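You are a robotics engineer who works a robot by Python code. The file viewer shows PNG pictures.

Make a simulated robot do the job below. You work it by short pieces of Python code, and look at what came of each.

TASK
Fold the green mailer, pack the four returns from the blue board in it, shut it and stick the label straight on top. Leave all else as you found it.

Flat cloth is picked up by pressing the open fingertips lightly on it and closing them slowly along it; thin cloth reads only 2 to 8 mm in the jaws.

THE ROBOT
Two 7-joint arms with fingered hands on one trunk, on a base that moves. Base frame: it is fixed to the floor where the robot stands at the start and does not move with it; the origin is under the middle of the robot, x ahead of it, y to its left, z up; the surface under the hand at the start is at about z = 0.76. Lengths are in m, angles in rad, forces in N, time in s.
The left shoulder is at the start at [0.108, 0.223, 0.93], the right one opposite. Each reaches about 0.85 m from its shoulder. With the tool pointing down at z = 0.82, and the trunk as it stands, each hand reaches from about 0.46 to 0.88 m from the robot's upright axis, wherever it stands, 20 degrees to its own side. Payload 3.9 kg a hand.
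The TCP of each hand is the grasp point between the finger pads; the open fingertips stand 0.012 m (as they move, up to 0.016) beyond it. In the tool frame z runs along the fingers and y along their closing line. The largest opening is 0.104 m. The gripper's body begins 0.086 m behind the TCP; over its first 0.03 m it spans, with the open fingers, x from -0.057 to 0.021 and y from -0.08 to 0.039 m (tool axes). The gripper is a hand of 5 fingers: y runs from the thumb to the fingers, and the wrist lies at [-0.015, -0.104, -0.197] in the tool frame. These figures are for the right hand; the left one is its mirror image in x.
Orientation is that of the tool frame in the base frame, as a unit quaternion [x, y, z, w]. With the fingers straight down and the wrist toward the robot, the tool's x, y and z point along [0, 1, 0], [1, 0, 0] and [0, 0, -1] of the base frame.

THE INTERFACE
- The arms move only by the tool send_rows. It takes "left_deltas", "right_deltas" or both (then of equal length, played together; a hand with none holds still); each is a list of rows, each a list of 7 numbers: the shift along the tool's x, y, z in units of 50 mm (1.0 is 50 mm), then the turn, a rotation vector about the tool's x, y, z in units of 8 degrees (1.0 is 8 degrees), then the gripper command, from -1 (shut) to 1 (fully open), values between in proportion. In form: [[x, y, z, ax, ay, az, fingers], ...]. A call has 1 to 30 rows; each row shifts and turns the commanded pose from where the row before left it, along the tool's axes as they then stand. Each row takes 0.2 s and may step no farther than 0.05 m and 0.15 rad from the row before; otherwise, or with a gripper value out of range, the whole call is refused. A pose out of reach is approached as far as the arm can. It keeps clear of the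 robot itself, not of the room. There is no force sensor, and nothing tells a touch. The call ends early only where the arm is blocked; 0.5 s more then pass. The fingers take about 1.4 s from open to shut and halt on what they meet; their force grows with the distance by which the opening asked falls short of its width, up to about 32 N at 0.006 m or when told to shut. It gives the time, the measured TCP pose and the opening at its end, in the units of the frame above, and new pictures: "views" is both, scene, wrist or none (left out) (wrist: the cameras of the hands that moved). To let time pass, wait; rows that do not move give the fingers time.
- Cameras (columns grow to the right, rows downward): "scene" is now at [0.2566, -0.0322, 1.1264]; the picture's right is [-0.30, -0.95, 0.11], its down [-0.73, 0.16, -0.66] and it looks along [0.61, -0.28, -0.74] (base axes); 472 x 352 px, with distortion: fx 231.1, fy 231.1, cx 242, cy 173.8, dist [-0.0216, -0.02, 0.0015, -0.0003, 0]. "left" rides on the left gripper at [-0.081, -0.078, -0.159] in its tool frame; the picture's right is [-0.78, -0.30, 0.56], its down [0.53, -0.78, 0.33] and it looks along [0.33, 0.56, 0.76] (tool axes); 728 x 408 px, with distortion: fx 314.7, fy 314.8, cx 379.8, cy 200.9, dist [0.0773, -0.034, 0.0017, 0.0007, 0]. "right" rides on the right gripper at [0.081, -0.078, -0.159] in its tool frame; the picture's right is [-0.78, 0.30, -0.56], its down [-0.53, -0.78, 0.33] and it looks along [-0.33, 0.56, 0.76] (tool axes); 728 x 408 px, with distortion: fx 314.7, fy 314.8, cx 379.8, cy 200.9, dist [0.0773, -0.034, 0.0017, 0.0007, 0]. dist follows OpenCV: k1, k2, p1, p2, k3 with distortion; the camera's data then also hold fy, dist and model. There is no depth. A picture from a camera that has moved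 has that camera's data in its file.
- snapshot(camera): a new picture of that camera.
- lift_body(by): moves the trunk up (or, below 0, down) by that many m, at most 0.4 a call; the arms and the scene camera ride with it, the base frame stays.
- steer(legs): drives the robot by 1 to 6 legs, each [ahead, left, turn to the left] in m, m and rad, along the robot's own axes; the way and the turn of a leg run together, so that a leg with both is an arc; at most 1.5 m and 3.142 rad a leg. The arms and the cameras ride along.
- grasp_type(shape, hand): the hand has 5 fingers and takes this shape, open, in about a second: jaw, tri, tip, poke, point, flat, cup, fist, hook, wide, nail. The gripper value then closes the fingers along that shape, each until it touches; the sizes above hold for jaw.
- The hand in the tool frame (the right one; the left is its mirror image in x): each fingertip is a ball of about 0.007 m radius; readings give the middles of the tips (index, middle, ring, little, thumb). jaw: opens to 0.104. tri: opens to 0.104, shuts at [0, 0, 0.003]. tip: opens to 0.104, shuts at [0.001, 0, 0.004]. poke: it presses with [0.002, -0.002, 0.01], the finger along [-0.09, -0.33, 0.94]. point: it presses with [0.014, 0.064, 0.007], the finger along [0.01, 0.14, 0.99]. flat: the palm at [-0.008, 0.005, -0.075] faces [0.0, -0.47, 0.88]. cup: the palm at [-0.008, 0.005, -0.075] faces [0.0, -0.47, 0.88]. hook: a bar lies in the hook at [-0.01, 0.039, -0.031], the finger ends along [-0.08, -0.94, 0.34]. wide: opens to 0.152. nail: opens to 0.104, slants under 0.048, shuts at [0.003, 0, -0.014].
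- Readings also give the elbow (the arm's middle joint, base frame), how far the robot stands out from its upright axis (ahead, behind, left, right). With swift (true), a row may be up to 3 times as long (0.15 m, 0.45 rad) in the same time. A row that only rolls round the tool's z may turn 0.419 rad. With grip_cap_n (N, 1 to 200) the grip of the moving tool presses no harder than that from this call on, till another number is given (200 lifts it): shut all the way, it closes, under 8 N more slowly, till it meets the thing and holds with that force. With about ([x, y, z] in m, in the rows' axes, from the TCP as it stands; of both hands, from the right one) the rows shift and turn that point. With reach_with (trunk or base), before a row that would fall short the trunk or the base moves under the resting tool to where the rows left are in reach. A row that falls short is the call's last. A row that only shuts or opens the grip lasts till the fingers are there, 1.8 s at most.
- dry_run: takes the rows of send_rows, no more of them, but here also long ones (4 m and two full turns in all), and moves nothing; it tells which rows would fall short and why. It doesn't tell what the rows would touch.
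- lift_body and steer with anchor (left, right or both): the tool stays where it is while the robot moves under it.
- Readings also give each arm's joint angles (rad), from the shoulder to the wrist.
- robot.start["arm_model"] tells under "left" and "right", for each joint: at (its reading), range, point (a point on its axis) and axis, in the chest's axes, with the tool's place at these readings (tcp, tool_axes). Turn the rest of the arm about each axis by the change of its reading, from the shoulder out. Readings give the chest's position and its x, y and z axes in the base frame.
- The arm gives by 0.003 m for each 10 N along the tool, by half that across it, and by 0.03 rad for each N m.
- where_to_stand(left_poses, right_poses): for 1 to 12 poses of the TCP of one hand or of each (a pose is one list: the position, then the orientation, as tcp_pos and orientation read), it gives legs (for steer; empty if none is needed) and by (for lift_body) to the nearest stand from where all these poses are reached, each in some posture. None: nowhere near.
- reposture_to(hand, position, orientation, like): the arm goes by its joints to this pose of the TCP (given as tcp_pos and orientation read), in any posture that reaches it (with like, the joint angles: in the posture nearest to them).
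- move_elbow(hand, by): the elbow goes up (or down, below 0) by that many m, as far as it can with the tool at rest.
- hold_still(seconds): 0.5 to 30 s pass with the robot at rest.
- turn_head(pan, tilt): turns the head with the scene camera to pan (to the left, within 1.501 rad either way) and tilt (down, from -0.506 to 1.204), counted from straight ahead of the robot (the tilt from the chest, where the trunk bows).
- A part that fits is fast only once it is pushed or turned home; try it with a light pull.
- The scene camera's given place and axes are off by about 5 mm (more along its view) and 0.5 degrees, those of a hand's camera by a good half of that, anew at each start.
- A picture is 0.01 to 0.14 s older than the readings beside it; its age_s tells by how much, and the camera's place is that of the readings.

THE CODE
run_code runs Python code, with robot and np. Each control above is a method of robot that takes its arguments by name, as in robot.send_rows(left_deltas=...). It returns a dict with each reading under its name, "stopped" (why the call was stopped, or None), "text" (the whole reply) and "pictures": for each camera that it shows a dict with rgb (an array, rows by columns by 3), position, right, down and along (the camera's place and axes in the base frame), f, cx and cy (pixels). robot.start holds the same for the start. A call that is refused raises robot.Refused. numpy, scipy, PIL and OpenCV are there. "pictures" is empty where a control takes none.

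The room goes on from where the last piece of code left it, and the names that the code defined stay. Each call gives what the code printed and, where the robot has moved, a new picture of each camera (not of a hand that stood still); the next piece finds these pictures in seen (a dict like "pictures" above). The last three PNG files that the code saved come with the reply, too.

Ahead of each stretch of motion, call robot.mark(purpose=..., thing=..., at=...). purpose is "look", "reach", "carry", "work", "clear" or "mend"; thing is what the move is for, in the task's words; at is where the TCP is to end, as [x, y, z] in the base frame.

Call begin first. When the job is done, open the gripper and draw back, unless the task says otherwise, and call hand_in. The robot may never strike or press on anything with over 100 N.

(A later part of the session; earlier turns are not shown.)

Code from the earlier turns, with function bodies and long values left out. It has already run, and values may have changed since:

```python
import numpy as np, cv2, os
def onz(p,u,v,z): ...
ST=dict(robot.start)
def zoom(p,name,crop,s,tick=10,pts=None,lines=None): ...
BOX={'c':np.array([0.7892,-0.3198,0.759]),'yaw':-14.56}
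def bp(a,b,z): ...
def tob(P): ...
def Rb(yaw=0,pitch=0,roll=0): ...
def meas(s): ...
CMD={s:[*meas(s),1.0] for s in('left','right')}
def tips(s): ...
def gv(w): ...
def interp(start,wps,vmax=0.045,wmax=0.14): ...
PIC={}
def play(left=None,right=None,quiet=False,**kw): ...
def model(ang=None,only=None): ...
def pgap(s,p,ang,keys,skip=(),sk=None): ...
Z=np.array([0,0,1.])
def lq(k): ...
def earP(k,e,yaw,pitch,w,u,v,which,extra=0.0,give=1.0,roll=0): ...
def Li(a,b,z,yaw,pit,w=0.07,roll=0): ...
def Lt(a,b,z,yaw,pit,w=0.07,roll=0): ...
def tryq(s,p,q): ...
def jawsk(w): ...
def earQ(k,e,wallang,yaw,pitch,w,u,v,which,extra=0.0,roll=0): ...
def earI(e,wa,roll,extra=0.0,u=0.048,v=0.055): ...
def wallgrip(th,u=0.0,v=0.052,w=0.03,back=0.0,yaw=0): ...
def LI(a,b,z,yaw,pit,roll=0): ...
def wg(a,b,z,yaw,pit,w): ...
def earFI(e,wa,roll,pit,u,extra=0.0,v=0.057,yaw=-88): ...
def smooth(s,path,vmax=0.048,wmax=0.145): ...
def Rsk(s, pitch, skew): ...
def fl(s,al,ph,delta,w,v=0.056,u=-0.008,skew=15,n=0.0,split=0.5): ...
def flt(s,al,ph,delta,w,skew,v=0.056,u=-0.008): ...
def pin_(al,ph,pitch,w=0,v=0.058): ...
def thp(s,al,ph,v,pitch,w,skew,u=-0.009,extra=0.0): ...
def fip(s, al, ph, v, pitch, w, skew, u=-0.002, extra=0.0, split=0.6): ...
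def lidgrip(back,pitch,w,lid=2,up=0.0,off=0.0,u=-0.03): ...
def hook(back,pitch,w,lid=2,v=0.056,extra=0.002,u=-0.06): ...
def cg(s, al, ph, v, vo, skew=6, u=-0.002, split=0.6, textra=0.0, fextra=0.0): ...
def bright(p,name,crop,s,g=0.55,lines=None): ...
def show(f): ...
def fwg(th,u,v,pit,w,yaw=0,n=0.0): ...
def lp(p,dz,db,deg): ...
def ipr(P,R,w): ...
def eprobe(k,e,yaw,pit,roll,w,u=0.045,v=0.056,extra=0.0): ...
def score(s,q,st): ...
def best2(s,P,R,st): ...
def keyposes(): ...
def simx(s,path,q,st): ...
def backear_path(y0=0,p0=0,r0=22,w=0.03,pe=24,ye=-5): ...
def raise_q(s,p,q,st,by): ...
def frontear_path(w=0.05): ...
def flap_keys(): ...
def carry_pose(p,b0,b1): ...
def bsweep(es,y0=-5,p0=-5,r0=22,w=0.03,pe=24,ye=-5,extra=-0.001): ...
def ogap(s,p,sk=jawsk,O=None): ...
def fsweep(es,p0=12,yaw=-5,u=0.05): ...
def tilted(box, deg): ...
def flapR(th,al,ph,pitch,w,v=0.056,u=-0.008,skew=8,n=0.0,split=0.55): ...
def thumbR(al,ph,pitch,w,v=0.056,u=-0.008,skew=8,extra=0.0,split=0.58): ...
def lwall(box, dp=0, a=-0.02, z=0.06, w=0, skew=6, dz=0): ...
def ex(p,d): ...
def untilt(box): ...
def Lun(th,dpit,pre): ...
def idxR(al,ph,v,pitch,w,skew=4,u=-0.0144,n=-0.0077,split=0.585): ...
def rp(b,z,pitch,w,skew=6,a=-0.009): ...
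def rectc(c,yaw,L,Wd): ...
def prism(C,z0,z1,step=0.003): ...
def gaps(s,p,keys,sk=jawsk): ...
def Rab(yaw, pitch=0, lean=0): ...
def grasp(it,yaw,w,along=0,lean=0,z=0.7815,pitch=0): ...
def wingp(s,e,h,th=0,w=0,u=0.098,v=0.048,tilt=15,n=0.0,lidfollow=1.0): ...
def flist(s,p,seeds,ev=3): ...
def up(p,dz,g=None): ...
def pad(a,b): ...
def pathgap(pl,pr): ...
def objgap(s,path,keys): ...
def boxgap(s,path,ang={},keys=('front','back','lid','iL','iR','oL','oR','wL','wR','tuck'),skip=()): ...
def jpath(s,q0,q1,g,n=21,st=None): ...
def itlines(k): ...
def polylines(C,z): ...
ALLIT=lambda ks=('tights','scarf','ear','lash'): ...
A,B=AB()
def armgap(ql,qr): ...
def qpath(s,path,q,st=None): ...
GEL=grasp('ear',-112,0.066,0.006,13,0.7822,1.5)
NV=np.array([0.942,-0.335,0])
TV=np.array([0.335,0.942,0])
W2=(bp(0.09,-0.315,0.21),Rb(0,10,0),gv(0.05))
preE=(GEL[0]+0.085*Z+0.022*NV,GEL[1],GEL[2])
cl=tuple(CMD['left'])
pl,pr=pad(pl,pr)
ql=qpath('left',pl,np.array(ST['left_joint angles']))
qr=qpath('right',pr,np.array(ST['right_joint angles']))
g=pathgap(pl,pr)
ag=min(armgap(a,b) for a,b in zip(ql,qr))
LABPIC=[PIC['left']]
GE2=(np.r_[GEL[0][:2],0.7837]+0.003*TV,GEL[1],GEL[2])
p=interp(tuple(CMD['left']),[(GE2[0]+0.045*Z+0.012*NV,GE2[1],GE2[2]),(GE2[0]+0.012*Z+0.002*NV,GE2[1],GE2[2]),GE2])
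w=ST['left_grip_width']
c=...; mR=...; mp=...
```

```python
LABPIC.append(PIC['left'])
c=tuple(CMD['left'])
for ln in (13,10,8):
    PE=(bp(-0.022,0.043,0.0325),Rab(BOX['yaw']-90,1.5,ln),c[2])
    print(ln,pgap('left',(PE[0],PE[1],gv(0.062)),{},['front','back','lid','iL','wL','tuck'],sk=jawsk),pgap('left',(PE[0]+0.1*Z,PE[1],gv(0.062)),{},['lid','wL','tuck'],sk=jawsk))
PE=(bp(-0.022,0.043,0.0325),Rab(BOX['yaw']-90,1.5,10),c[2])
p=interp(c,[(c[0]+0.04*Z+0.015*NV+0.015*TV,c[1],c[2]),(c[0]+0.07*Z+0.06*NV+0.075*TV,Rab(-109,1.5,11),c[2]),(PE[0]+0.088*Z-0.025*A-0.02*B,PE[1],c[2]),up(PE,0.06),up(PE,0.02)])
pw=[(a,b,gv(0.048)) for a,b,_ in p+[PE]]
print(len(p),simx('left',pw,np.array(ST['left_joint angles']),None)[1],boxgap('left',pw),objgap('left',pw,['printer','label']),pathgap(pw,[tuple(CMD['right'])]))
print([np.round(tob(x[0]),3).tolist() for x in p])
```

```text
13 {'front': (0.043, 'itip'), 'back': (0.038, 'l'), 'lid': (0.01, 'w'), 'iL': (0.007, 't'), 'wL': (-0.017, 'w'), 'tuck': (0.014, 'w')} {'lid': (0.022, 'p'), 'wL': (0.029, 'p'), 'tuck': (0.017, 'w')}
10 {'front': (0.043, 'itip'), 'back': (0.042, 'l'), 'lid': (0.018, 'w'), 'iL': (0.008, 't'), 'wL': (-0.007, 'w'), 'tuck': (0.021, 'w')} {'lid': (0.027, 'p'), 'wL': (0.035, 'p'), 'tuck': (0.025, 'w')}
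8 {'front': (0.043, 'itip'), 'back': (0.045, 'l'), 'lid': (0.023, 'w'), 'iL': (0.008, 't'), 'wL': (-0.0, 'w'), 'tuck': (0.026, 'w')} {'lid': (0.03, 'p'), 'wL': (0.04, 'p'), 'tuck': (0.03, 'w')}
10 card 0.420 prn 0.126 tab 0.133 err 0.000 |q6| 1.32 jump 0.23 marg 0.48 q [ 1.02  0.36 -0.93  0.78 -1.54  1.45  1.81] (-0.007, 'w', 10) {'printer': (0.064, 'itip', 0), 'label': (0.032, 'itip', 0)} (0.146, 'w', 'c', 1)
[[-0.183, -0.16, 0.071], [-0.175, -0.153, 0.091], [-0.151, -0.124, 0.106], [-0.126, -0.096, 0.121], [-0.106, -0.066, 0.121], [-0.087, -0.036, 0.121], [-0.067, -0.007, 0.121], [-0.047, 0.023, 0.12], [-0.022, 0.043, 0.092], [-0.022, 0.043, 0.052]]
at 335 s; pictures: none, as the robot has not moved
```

```python
PE=(bp(-0.026,0.036,0.0335),Rab(BOX['yaw']-90,1.0,5),c[2])
print(pgap('left',(PE[0],PE[1],gv(0.062)),{},['front','back','lid','iL','wL','tuck'],sk=jawsk))
p=interp(c,[(c[0]+0.04*Z+0.015*NV+0.015*TV,c[1],c[2]),(c[0]+0.07*Z+0.06*NV+0.075*TV,Rab(-109,1.5,9),c[2]),(PE[0]+0.088*Z-0.02*A-0.02*B,PE[1],c[2]),up(PE,0.06),up(PE,0.02),up(PE,0.004)])
pw=[(a,b,gv(0.048)) for a,b,_ in p+[PE]]
bg=boxgap('left',pw); print(len(p),simx('left',pw,np.array(ST['left_joint angles']),None)[1],bg)
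assert bg[0]>0.009
r=play(left=p,views='wrist',grip_cap_n=10)
zoom(PIC['left'],'l.png',(200,40,640,408),3,tick=20,lines=model(only=['front','iL','iR']),pts=tips('left'))
```

```text
{'front': (0.039, 'itip'), 'back': (0.053, 'l'), 'lid': (0.03, 'w'), 'iL': (0.015, 't'), 'wL': (0.015, 'w'), 'tuck': (0.033, 'w')}
11 card 0.420 prn 0.126 tab 0.137 err 0.000 |q6| 1.32 jump 0.17 marg 0.48 q [ 0.96  0.42 -0.92  0.97 -1.57  1.36  1.88] (0.015, 'w', 11)
t 337.7 stopped None
left tcp(box) [-0.0261  0.0365  0.0405] off mm(a,b,z) [-0.1  0.5  3. ] rot [ 0.011 -0.002  0.003] w 0.044
    q [0.972, 0.442, -0.939, 1.014, -1.566, 1.361, 1.909] clear [0.658 0.325 0.659 0.145]
at 338 s; pictures: scene, left, l.png
```

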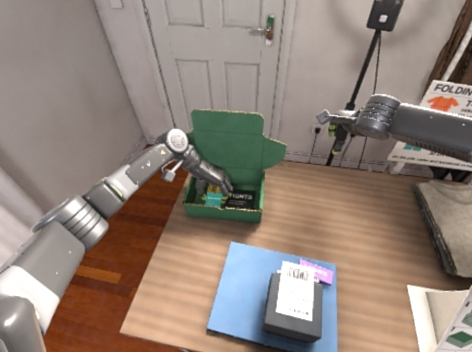

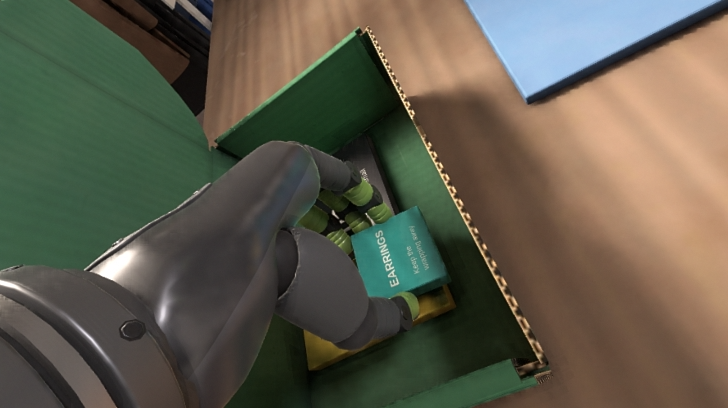

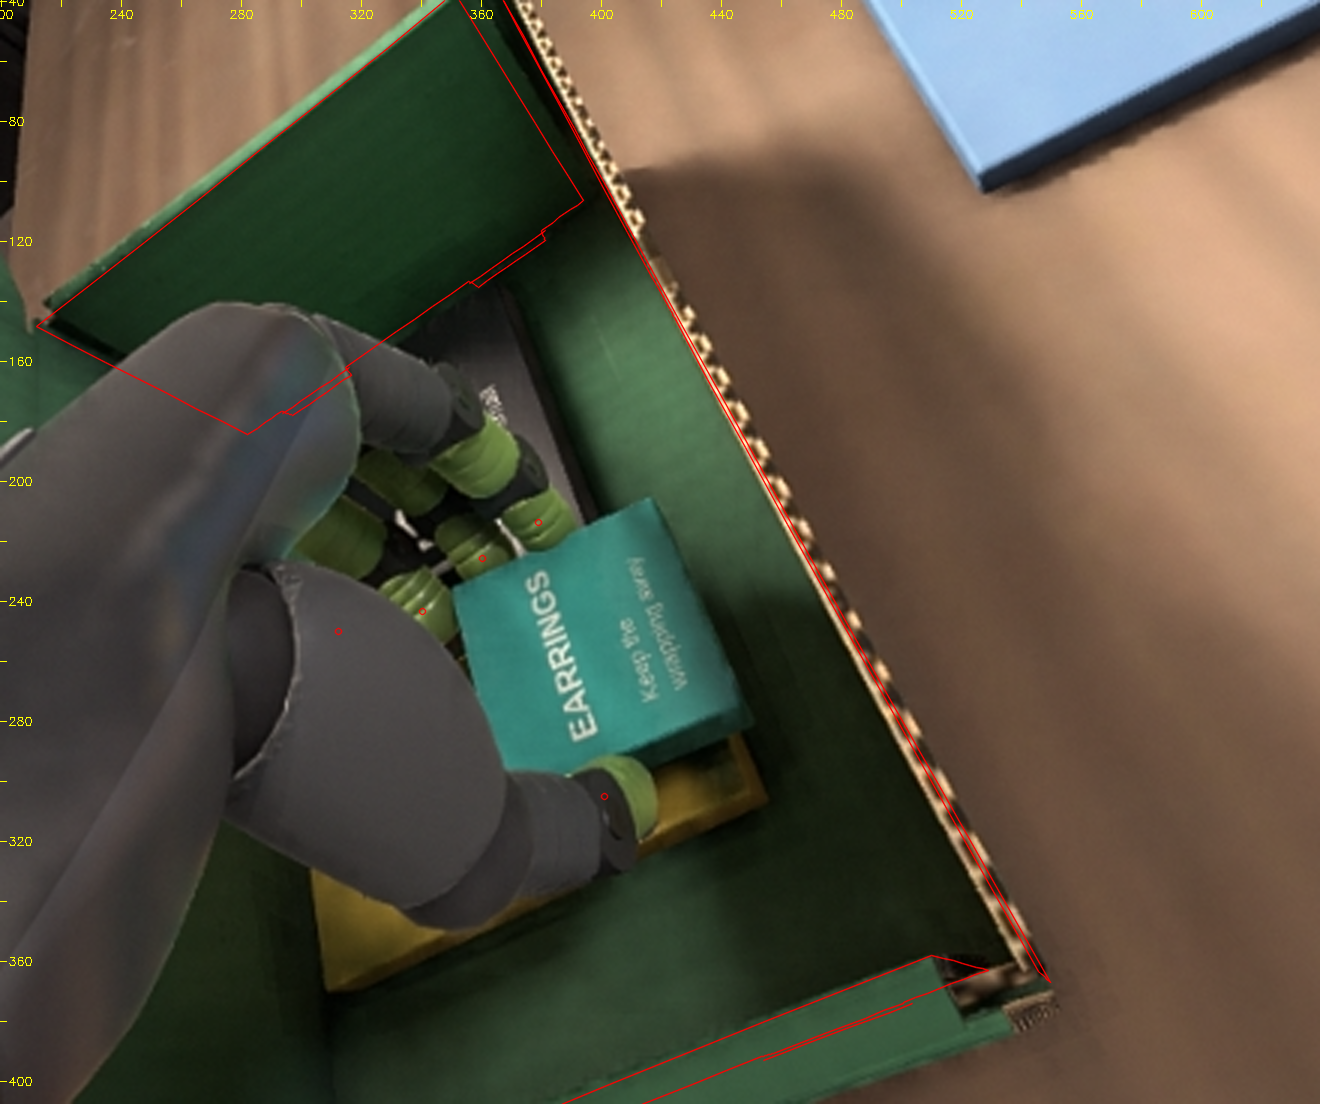

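```python
c=tuple(CMD['left']); c1=(c[0]-0.0045*Z+0.002*A,c[1],c[2])
r=play(left=[c1],views='none',grip_cap_n=10)
robot.mark(purpose='clear',thing='earrings',at=[float(v) for v in c1[0]+0.08*Z])
c2=(c1[0],c1[1],gv(0.064))
GLL=grasp('lash',-122.5,0.104,0.0,10,0.7818,2)
preL=(GLL[0]+0.085*Z+0.02*NV,GLL[1],1.0)
p=interp(c2,[up(c2,0.025),up(c2,0.07),(c2[0]+0.092*Z-0.03*A-0.025*B,c2[1],gv(0.075)),(preL[0]+0.018*Z+0.05*A+0.07*B,Rab(-118,2,9),1.0),preL])
bg=boxgap('left',p); og=objgap('left',p+interp(preL,[GLL]),['printer','label','lash']); print(len(p),simx('left',p,np.array(ST['left_joint angles']),None)[1],bg,og,pathgap(p,[tuple(CMD['right'])]))
assert bg[0]>0.008
r=play(left=[c2],views='none',quiet=True,grip_cap_n=10)
robot.mark(purpose='reach',thing='lashes',at=[float(v) for v in GLL[0]])
r=play(left=p,views='wrist',grip_cap_n=10)
zoom(PIC['left'],'l.png',(300,120,620,400),4,tick=20,lines=ALLIT(('lash',)),pts=tips('left'))
zoom(PIC['scene'],'s.png',(160,90,350,300),5,tick=10)
```

```text
t 338.5 stopped None
left tcp(box) [-0.0239  0.0366  0.0337] off mm(a,b,z) [0.1 0.6 0.7] rot [ 0.009 -0.002  0.003] w 0.0443
    q [0.976, 0.428, -0.941, 0.981, -1.566, 1.36, 1.887] clear [0.66  0.326 0.658 0.141]
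11 card 0.301 prn 0.146 tab 0.162 err 0.000 |q6| 1.33 jump 0.21 marg 0.37 q [ 0.99 -0.03 -1.18  1.34 -1.71  1.33  2.48] (0.019, 't', 0) {'printer': (0.052, 'p', 12), 'label': (0.02, 't', 12), 'lash': (0.008, 'itip', 12)} (0.066, 'w', 'c', 10)
t 342.6 stopped None
left tcp(box) [-0.2023 -0.2718  0.1064] off mm(a,b,z) [ 1.8 -2.8  0.6] rot [ 0.006 -0.003  0.002] w 0.0983
    q [0.986, -0.031, -1.175, 1.335, -1.723, 1.333, 2.48] clear [0.3   0.147 0.467 0.207]
at 343 s; pictures: scene, left, l.png, s.png
```

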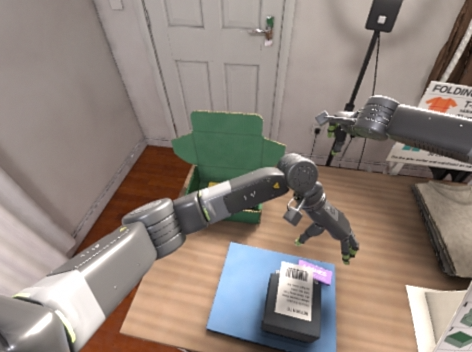

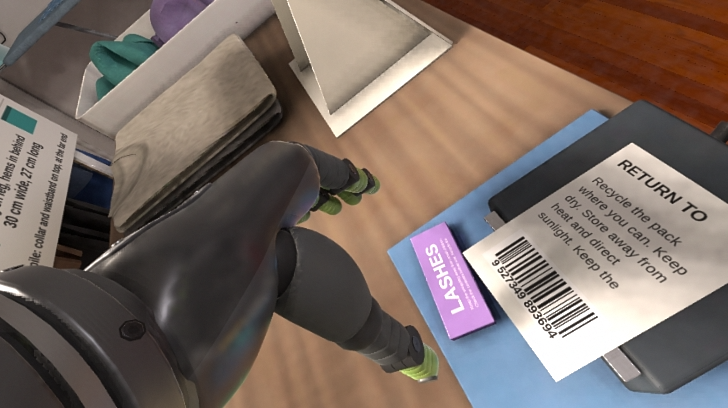

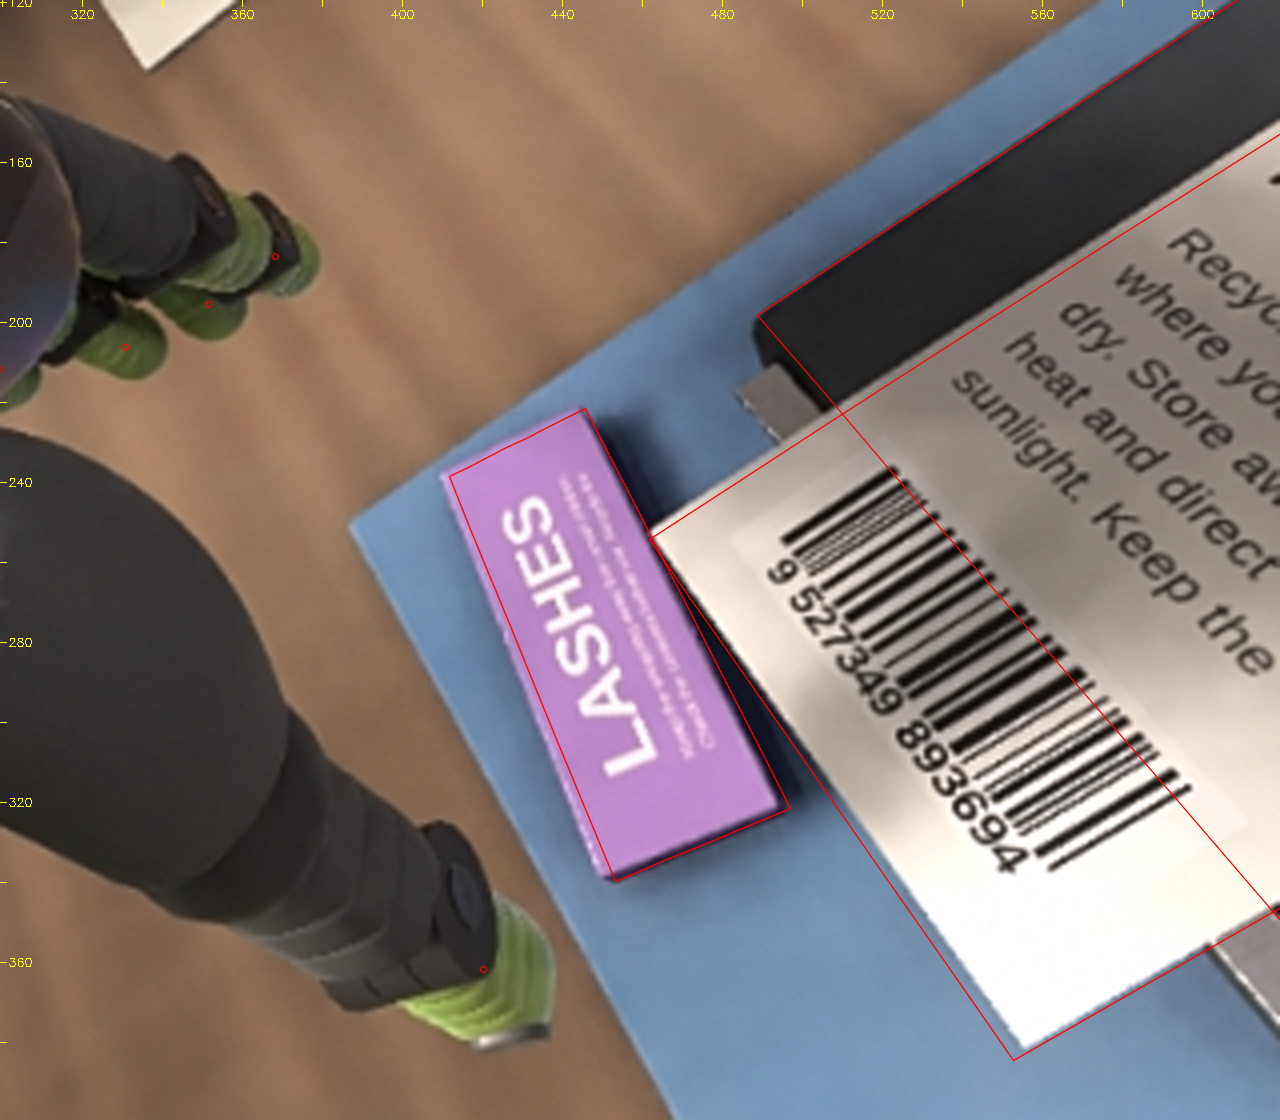

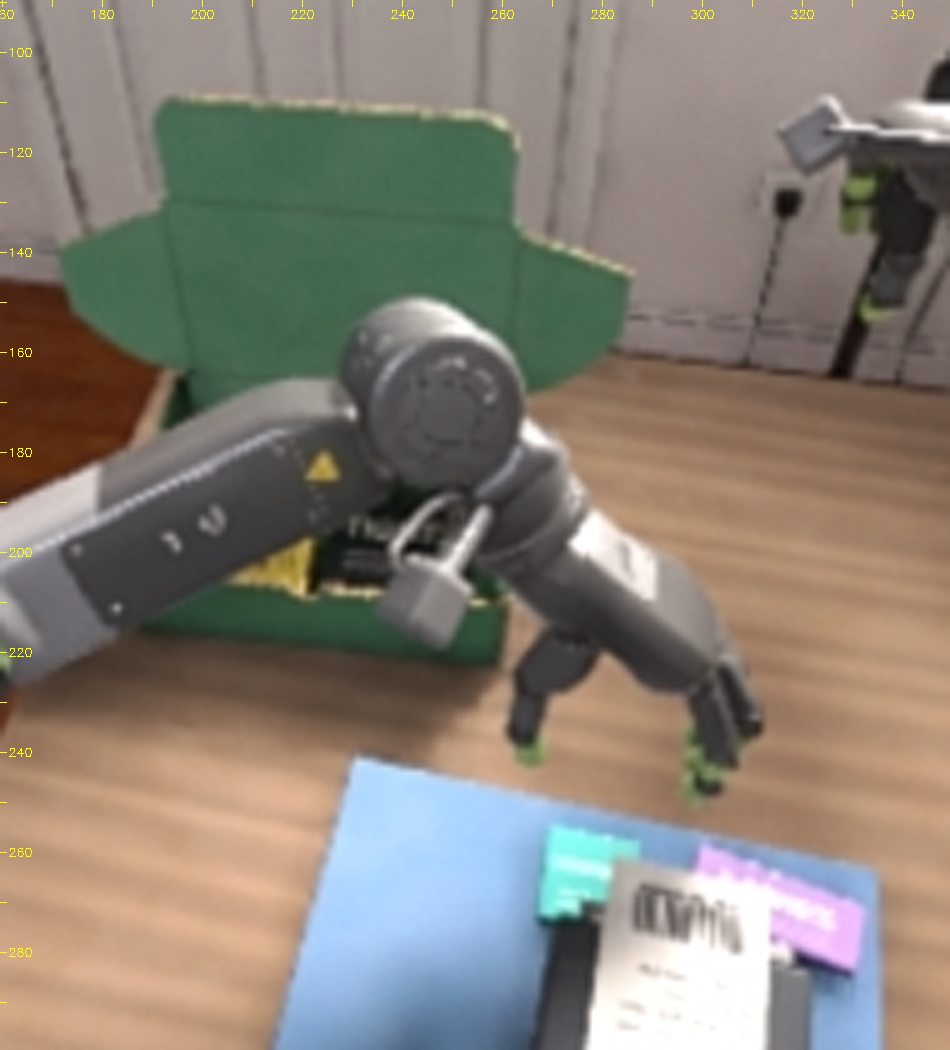

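```python
LABPIC.append(PIC['left']); p=PIC['left']
mp,mR=meas('left'); print(np.round((tips('left')-mp)@mR,4))
C=np.array([onz(p,u,v,0.781) for u,v in((411,238),(445,221.5),(494,320),(451,338))]); print(np.round((C-GLL[0])@GLL[1],4))
GL2=(GLL[0]+GLL[1][:,1]*float(((C-GLL[0])@GLL[1])[:,1].mean()),GLL[1],1.0); print(GL2[0]-GLL[0])
p=interp(tuple(CMD['left']),[(GL2[0]+0.045*Z+0.01*NV,GL2[1],1.0),(GL2[0]+0.02*Z+0.003*NV,GL2[1],1.0),up(GL2,0.008),GL2])
r=play(left=p,views='wrist',grip_cap_n=10)
print(np.round(tips('left'),4))
zoom(PIC['left'],'l.png',(280,120,560,400),4,tick=20,lines=ALLIT(('lash',)),pts=tips('left'))
```

```text
[[-0.0067  0.0564  0.0026]
 [ 0.0107  0.0585  0.0051]
 [ 0.0282  0.0586  0.0009]
 [ 0.0418  0.0548 -0.0186]
 [ 0.0002 -0.0599  0.0021]]
[[ 0.0178  0.0454 -0.0007]
 [-0.0159  0.0449  0.0052]
 [-0.0157 -0.0428  0.0021]
 [ 0.018  -0.0428 -0.0039]]
[-0.0006 -0.001   0.    ]
t 344.0 stopped None
left tcp(box) [-0.2227 -0.2692  0.0201] off mm(a,b,z) [ 1.7 -0.3 -0.7] rot [ 0.007 -0.005 -0.   ] w 0.0983
    q [0.857, -0.024, -1.253, 1.257, -1.784, 1.21, 2.368] clear [0.307 0.071 0.482 0.123]
[[ 0.5286 -0.2211  0.7812]
 [ 0.5415 -0.232   0.7757]
 [ 0.5566 -0.2417  0.7768]
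 [ 0.573  -0.2471  0.7936]
 [ 0.5969 -0.1268  0.7775]]
at 344 s; pictures: scene, left, l.png
```

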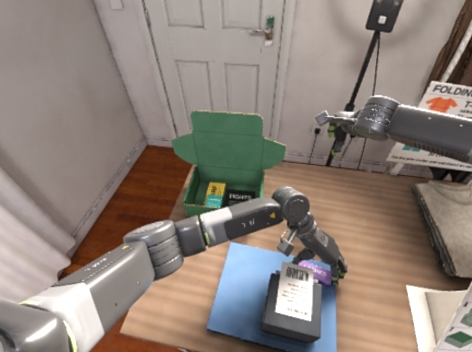

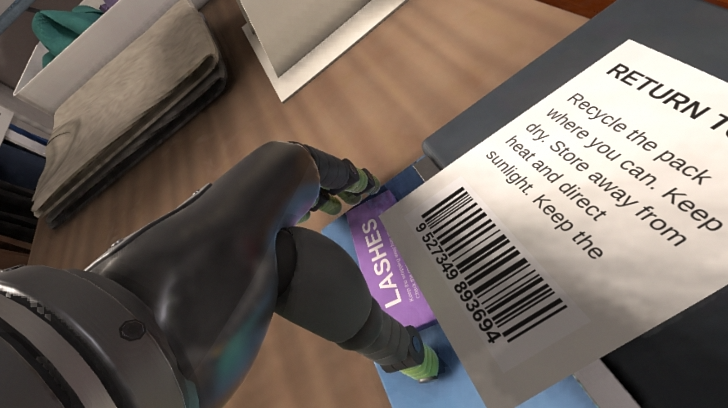

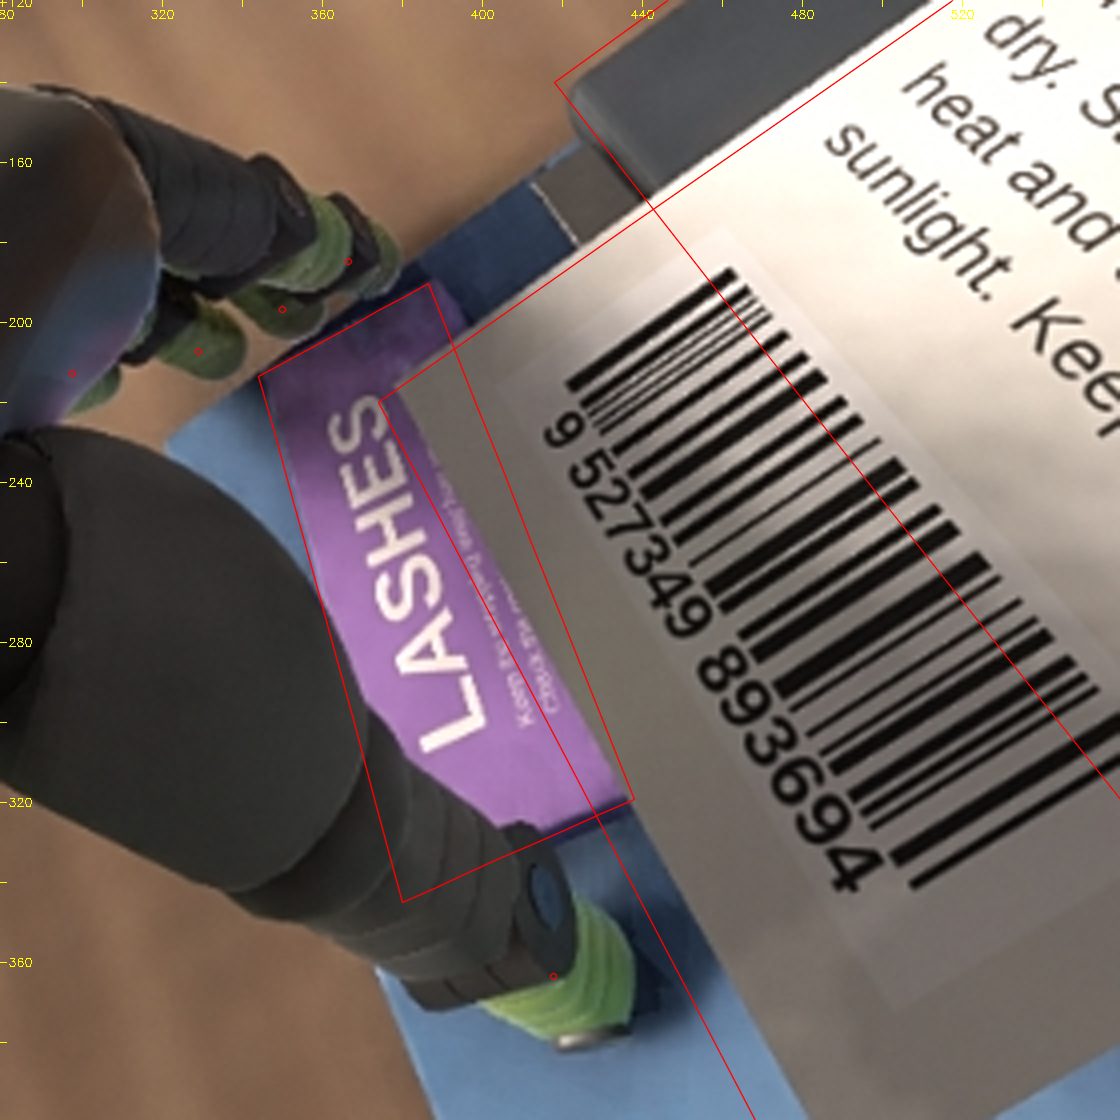

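```python
LABPIC.append(PIC['left'])
r=play(left=[up(GL2,0.0,gv(0.07))],views='none',grip_cap_n=10)
w=ST['left_grip_width']; mp,mR=meas('left'); print(np.round((tips('left')-mp)@mR,4))
if 0.076<w<0.094:
    robot.mark(purpose='carry',thing='lashes',at=[float(v) for v in bp(0.012,-0.027,0.032)])
    c=tuple(CMD['left'])
    r=play(left=[(c[0]+0.01*Z+0.002*NV,c[1],c[2]),(c[0]+0.028*Z+0.012*NV,c[1],c[2])],views='both',grip_cap_n=10)
    mp,mR=meas('left'); print(np.round((tips('left')-mp)@mR,4))
    zoom(PIC['left'],'l.png',(280,120,560,400),4,tick=20,pts=tips('left'))
    zoom(PIC['scene'],'s.png',(170,150,280,230),9,tick=10,lines=model(only=['front','iL','iR']))
```

```text
t 345.1 stopped None
left tcp(box) [-0.2232 -0.2698  0.0229] off mm(a,b,z) [ 1.1 -0.9  2.1] rot [ 0.007 -0.005 -0.   ] w 0.0896
    q [0.859, -0.024, -1.253, 1.258, -1.784, 1.211, 2.37] clear [0.307 0.071 0.482 0.124]
[[-0.0061  0.0516  0.0049]
 [ 0.0112  0.053   0.0042]
 [ 0.0264  0.0488 -0.0004]
 [ 0.042   0.049  -0.0148]
 [ 0.     -0.0493  0.002 ]]
t 346.0 stopped None
left tcp(box) [-0.2115 -0.2702  0.047 ] off mm(a,b,z) [ 0.9 -0.5 -1.8] rot [ 0.01  -0.004 -0.001] w 0.0881
    q [0.93, -0.024, -1.265, 1.262, -1.723, 1.223, 2.396] clear [0.306 0.097 0.473 0.149]
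[[-0.0061  0.0516  0.0049]
 [ 0.0116  0.0525  0.0041]
 [ 0.0271  0.0469 -0.0006]
 [ 0.0427  0.0483 -0.015 ]
 [-0.0001 -0.0478  0.0036]]
at 346 s; pictures: scene, left, l.png, s.png
```

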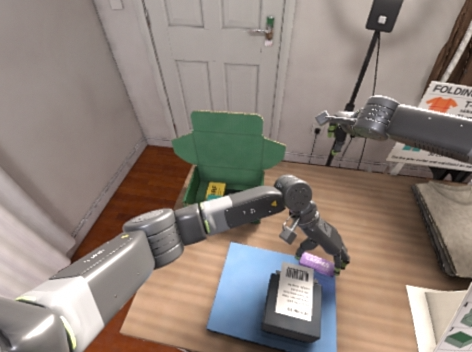

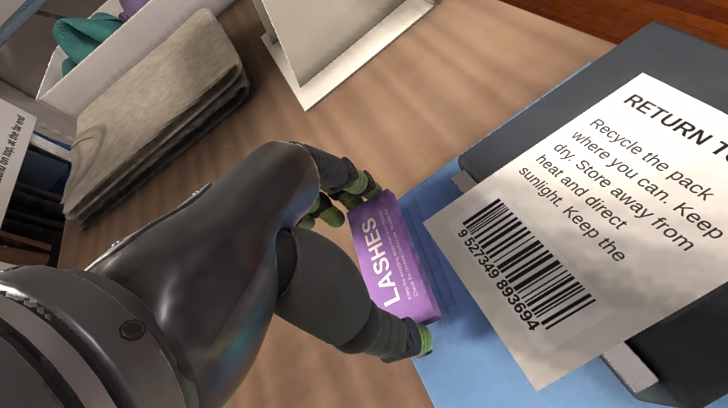

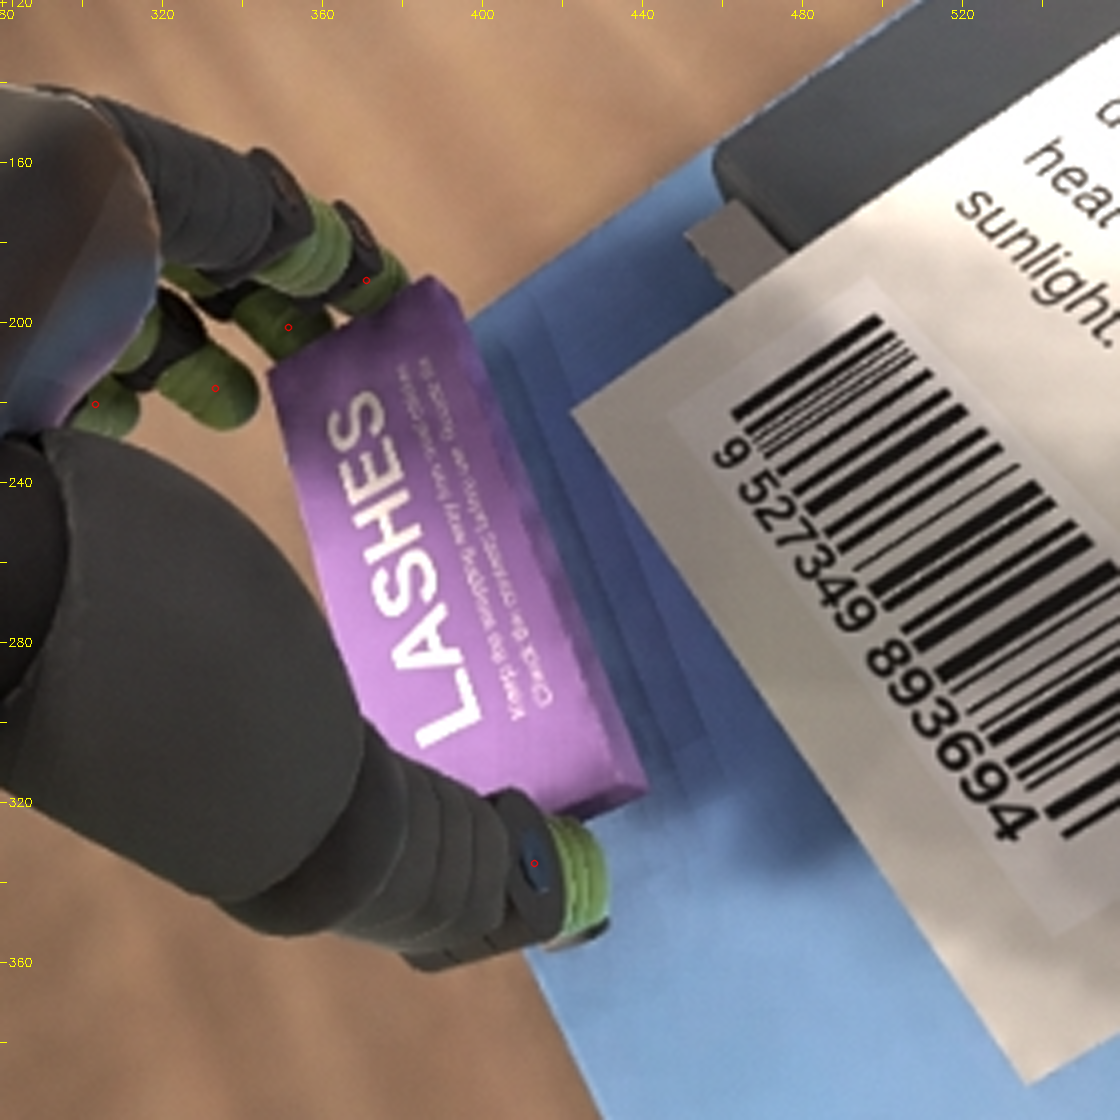

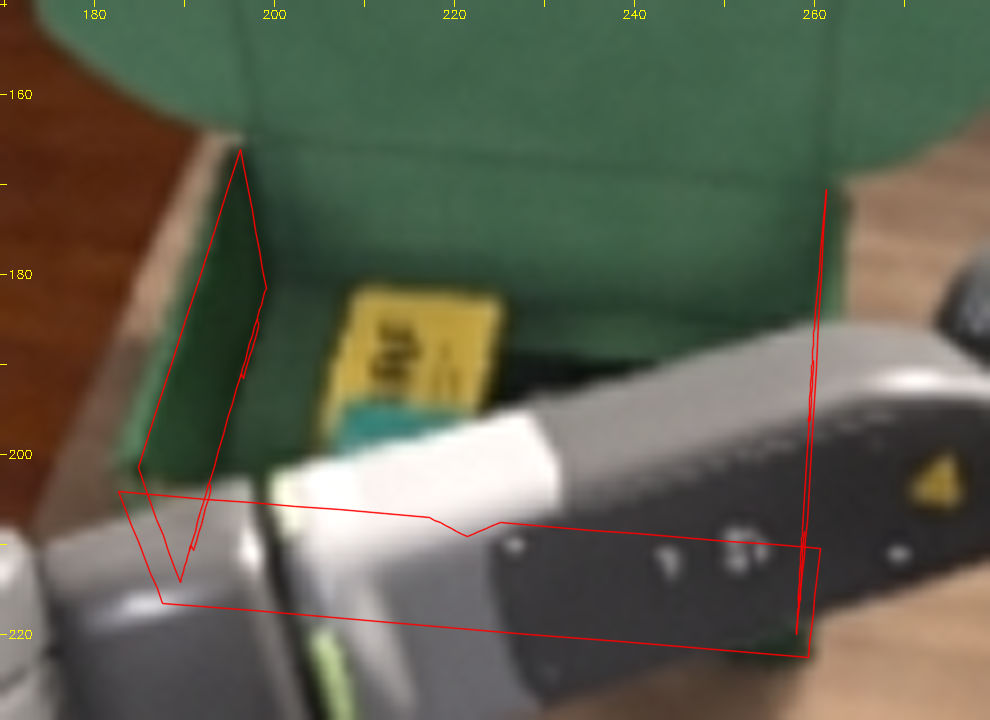

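```python
LABPIC.append(PIC['left']); p=PIC['scene']
print(np.round(tob(np.array([onz(p,u,v,0.761+0.0325) for u,v in((207.5,194.3),(222,195))])),4))
c=tuple(CMD['left'])
for a_,b_,ln in((0.012,-0.027,3),(0.008,-0.027,4),(0.012,-0.027,0),(0.004,-0.030,5)):
    PL=(bp(a_,b_,0.031),Rab(BOX['yaw']-90,2,ln),1.0)
    print(a_,b_,ln,pgap('left',PL,{},['front','back','lid','iR','wL','tuck'],sk=jawsk),pgap('left',up(PL,0.1),{},['lid','wL','tuck'],sk=jawsk))
```

```text
[[-0.006   0.0615  0.0325]
 [-0.0043  0.013   0.0325]]
0.012 -0.027 3 {'front': (0.077, 'itip'), 'back': (0.018, 'l'), 'lid': (-0.009, 'w'), 'iR': (0.017, 'mtip'), 'wL': (-0.003, 'w'), 'tuck': (-0.008, 'w')} {'lid': (0.004, 'p'), 'wL': (0.056, 'w'), 'tuck': (-0.004, 'w')}
0.008 -0.027 4 {'front': (0.073, 'itip'), 'back': (0.021, 'l'), 'lid': (-0.008, 'w'), 'iR': (0.017, 'mtip'), 'wL': (-0.003, 'w'), 'tuck': (-0.008, 'w')} {'lid': (0.006, 'p'), 'wL': (0.057, 'w'), 'tuck': (-0.004, 'w')}
0.012 -0.027 0 {'front': (0.077, 'itip'), 'back': (0.02, 'l'), 'lid': (0.002, 'w'), 'iR': (0.017, 'mtip'), 'wL': (0.006, 'w'), 'tuck': (0.002, 'w')} {'lid': (0.009, 'p'), 'wL': (0.061, 'w'), 'tuck': (0.005, 'w')}
0.004 -0.03 5 {'front': (0.069, 'itip'), 'back': (0.024, 'l'), 'lid': (-0.007, 'w'), 'iR': (0.014, 'mtip'), 'wL': (-0.001, 'w'), 'tuck': (-0.007, 'w')} {'lid': (0.009, 'p'), 'wL': (0.057, 'w'), 'tuck': (-0.003, 'w')}
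at 346 s; pictures: none, as the robot has not moved
```

```python
PL=(bp(0.011,-0.034,0.036),Rab(BOX['yaw']-89,2,-4),c[2])
print(pgap('left',(PL[0],PL[1],1.0),{},['front','back','lid','iR','wL','tuck'],sk=jawsk))
p=interp(c,[(c[0]+0.04*Z+0.015*NV+0.005*TV,c[1],c[2]),(c[0]+0.075*Z+0.06*NV+0.07*TV,Rab(-116,2,6),c[2]),(PL[0]+0.082*Z-0.035*A-0.015*B,PL[1],c[2]),(PL[0]+0.05*Z-0.006*A,PL[1],c[2]),up(PL,0.018),up(PL,0.004)])
pw=[(a,b,gv(0.09)) for a,b,_ in p+[PL]]
bg=boxgap('left',pw); print(len(p),simx('left',pw,np.array(ST['left_joint angles']),None)[1],bg,objgap('left',pw,['label']),pathgap(pw,[tuple(CMD['right'])]))
print([np.round(tob(x[0]),3).tolist() for x in p])
assert bg[0]>0.009
r=play(left=p,views='both',grip_cap_n=10)
zoom(PIC['left'],'l.png',(200,40,640,408),3,tick=20,lines=model(only=['front','iL','iR']),pts=tips('left'))
```

```text
{'front': (0.074, 't'), 'back': (0.022, 'l'), 'lid': (0.018, 'w'), 'iR': (0.01, 'itip'), 'wL': (0.024, 'w'), 'tuck': (0.018, 'w')}
12 card 0.310 prn 0.136 tab 0.142 err 0.000 |q6| 1.16 jump 0.11 marg 0.39 q [ 1.01  0.31 -1.01  0.93 -1.61  1.16  1.89] (0.015, 'i', 10) {'label': (0.044, 'ttip', 0)} (0.07, 'w', 'c', 0)
[[-0.197, -0.266, 0.089], [-0.173, -0.235, 0.106], [-0.148, -0.204, 0.124], [-0.123, -0.173, 0.123], [-0.098, -0.142, 0.122], [-0.074, -0.111, 0.12], [-0.049, -0.08, 0.119], [-0.024, -0.049, 0.118], [-0.01, -0.042, 0.102], [0.005, -0.034, 0.086], [0.011, -0.034, 0.054], [0.011, -0.034, 0.04]]
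t 348.9 stopped None
left tcp(box) [ 0.0131 -0.0351  0.0405] off mm(a,b,z) [ 2.1 -1.1  0.5] rot [ 0.006  0.002 -0.001] w 0.0881
    q [1.018, 0.316, -1.023, 0.951, -1.6, 1.157, 1.902] clear [0.608 0.301 0.587 0.147]
at 349 s; pictures: scene, left, l.png
```

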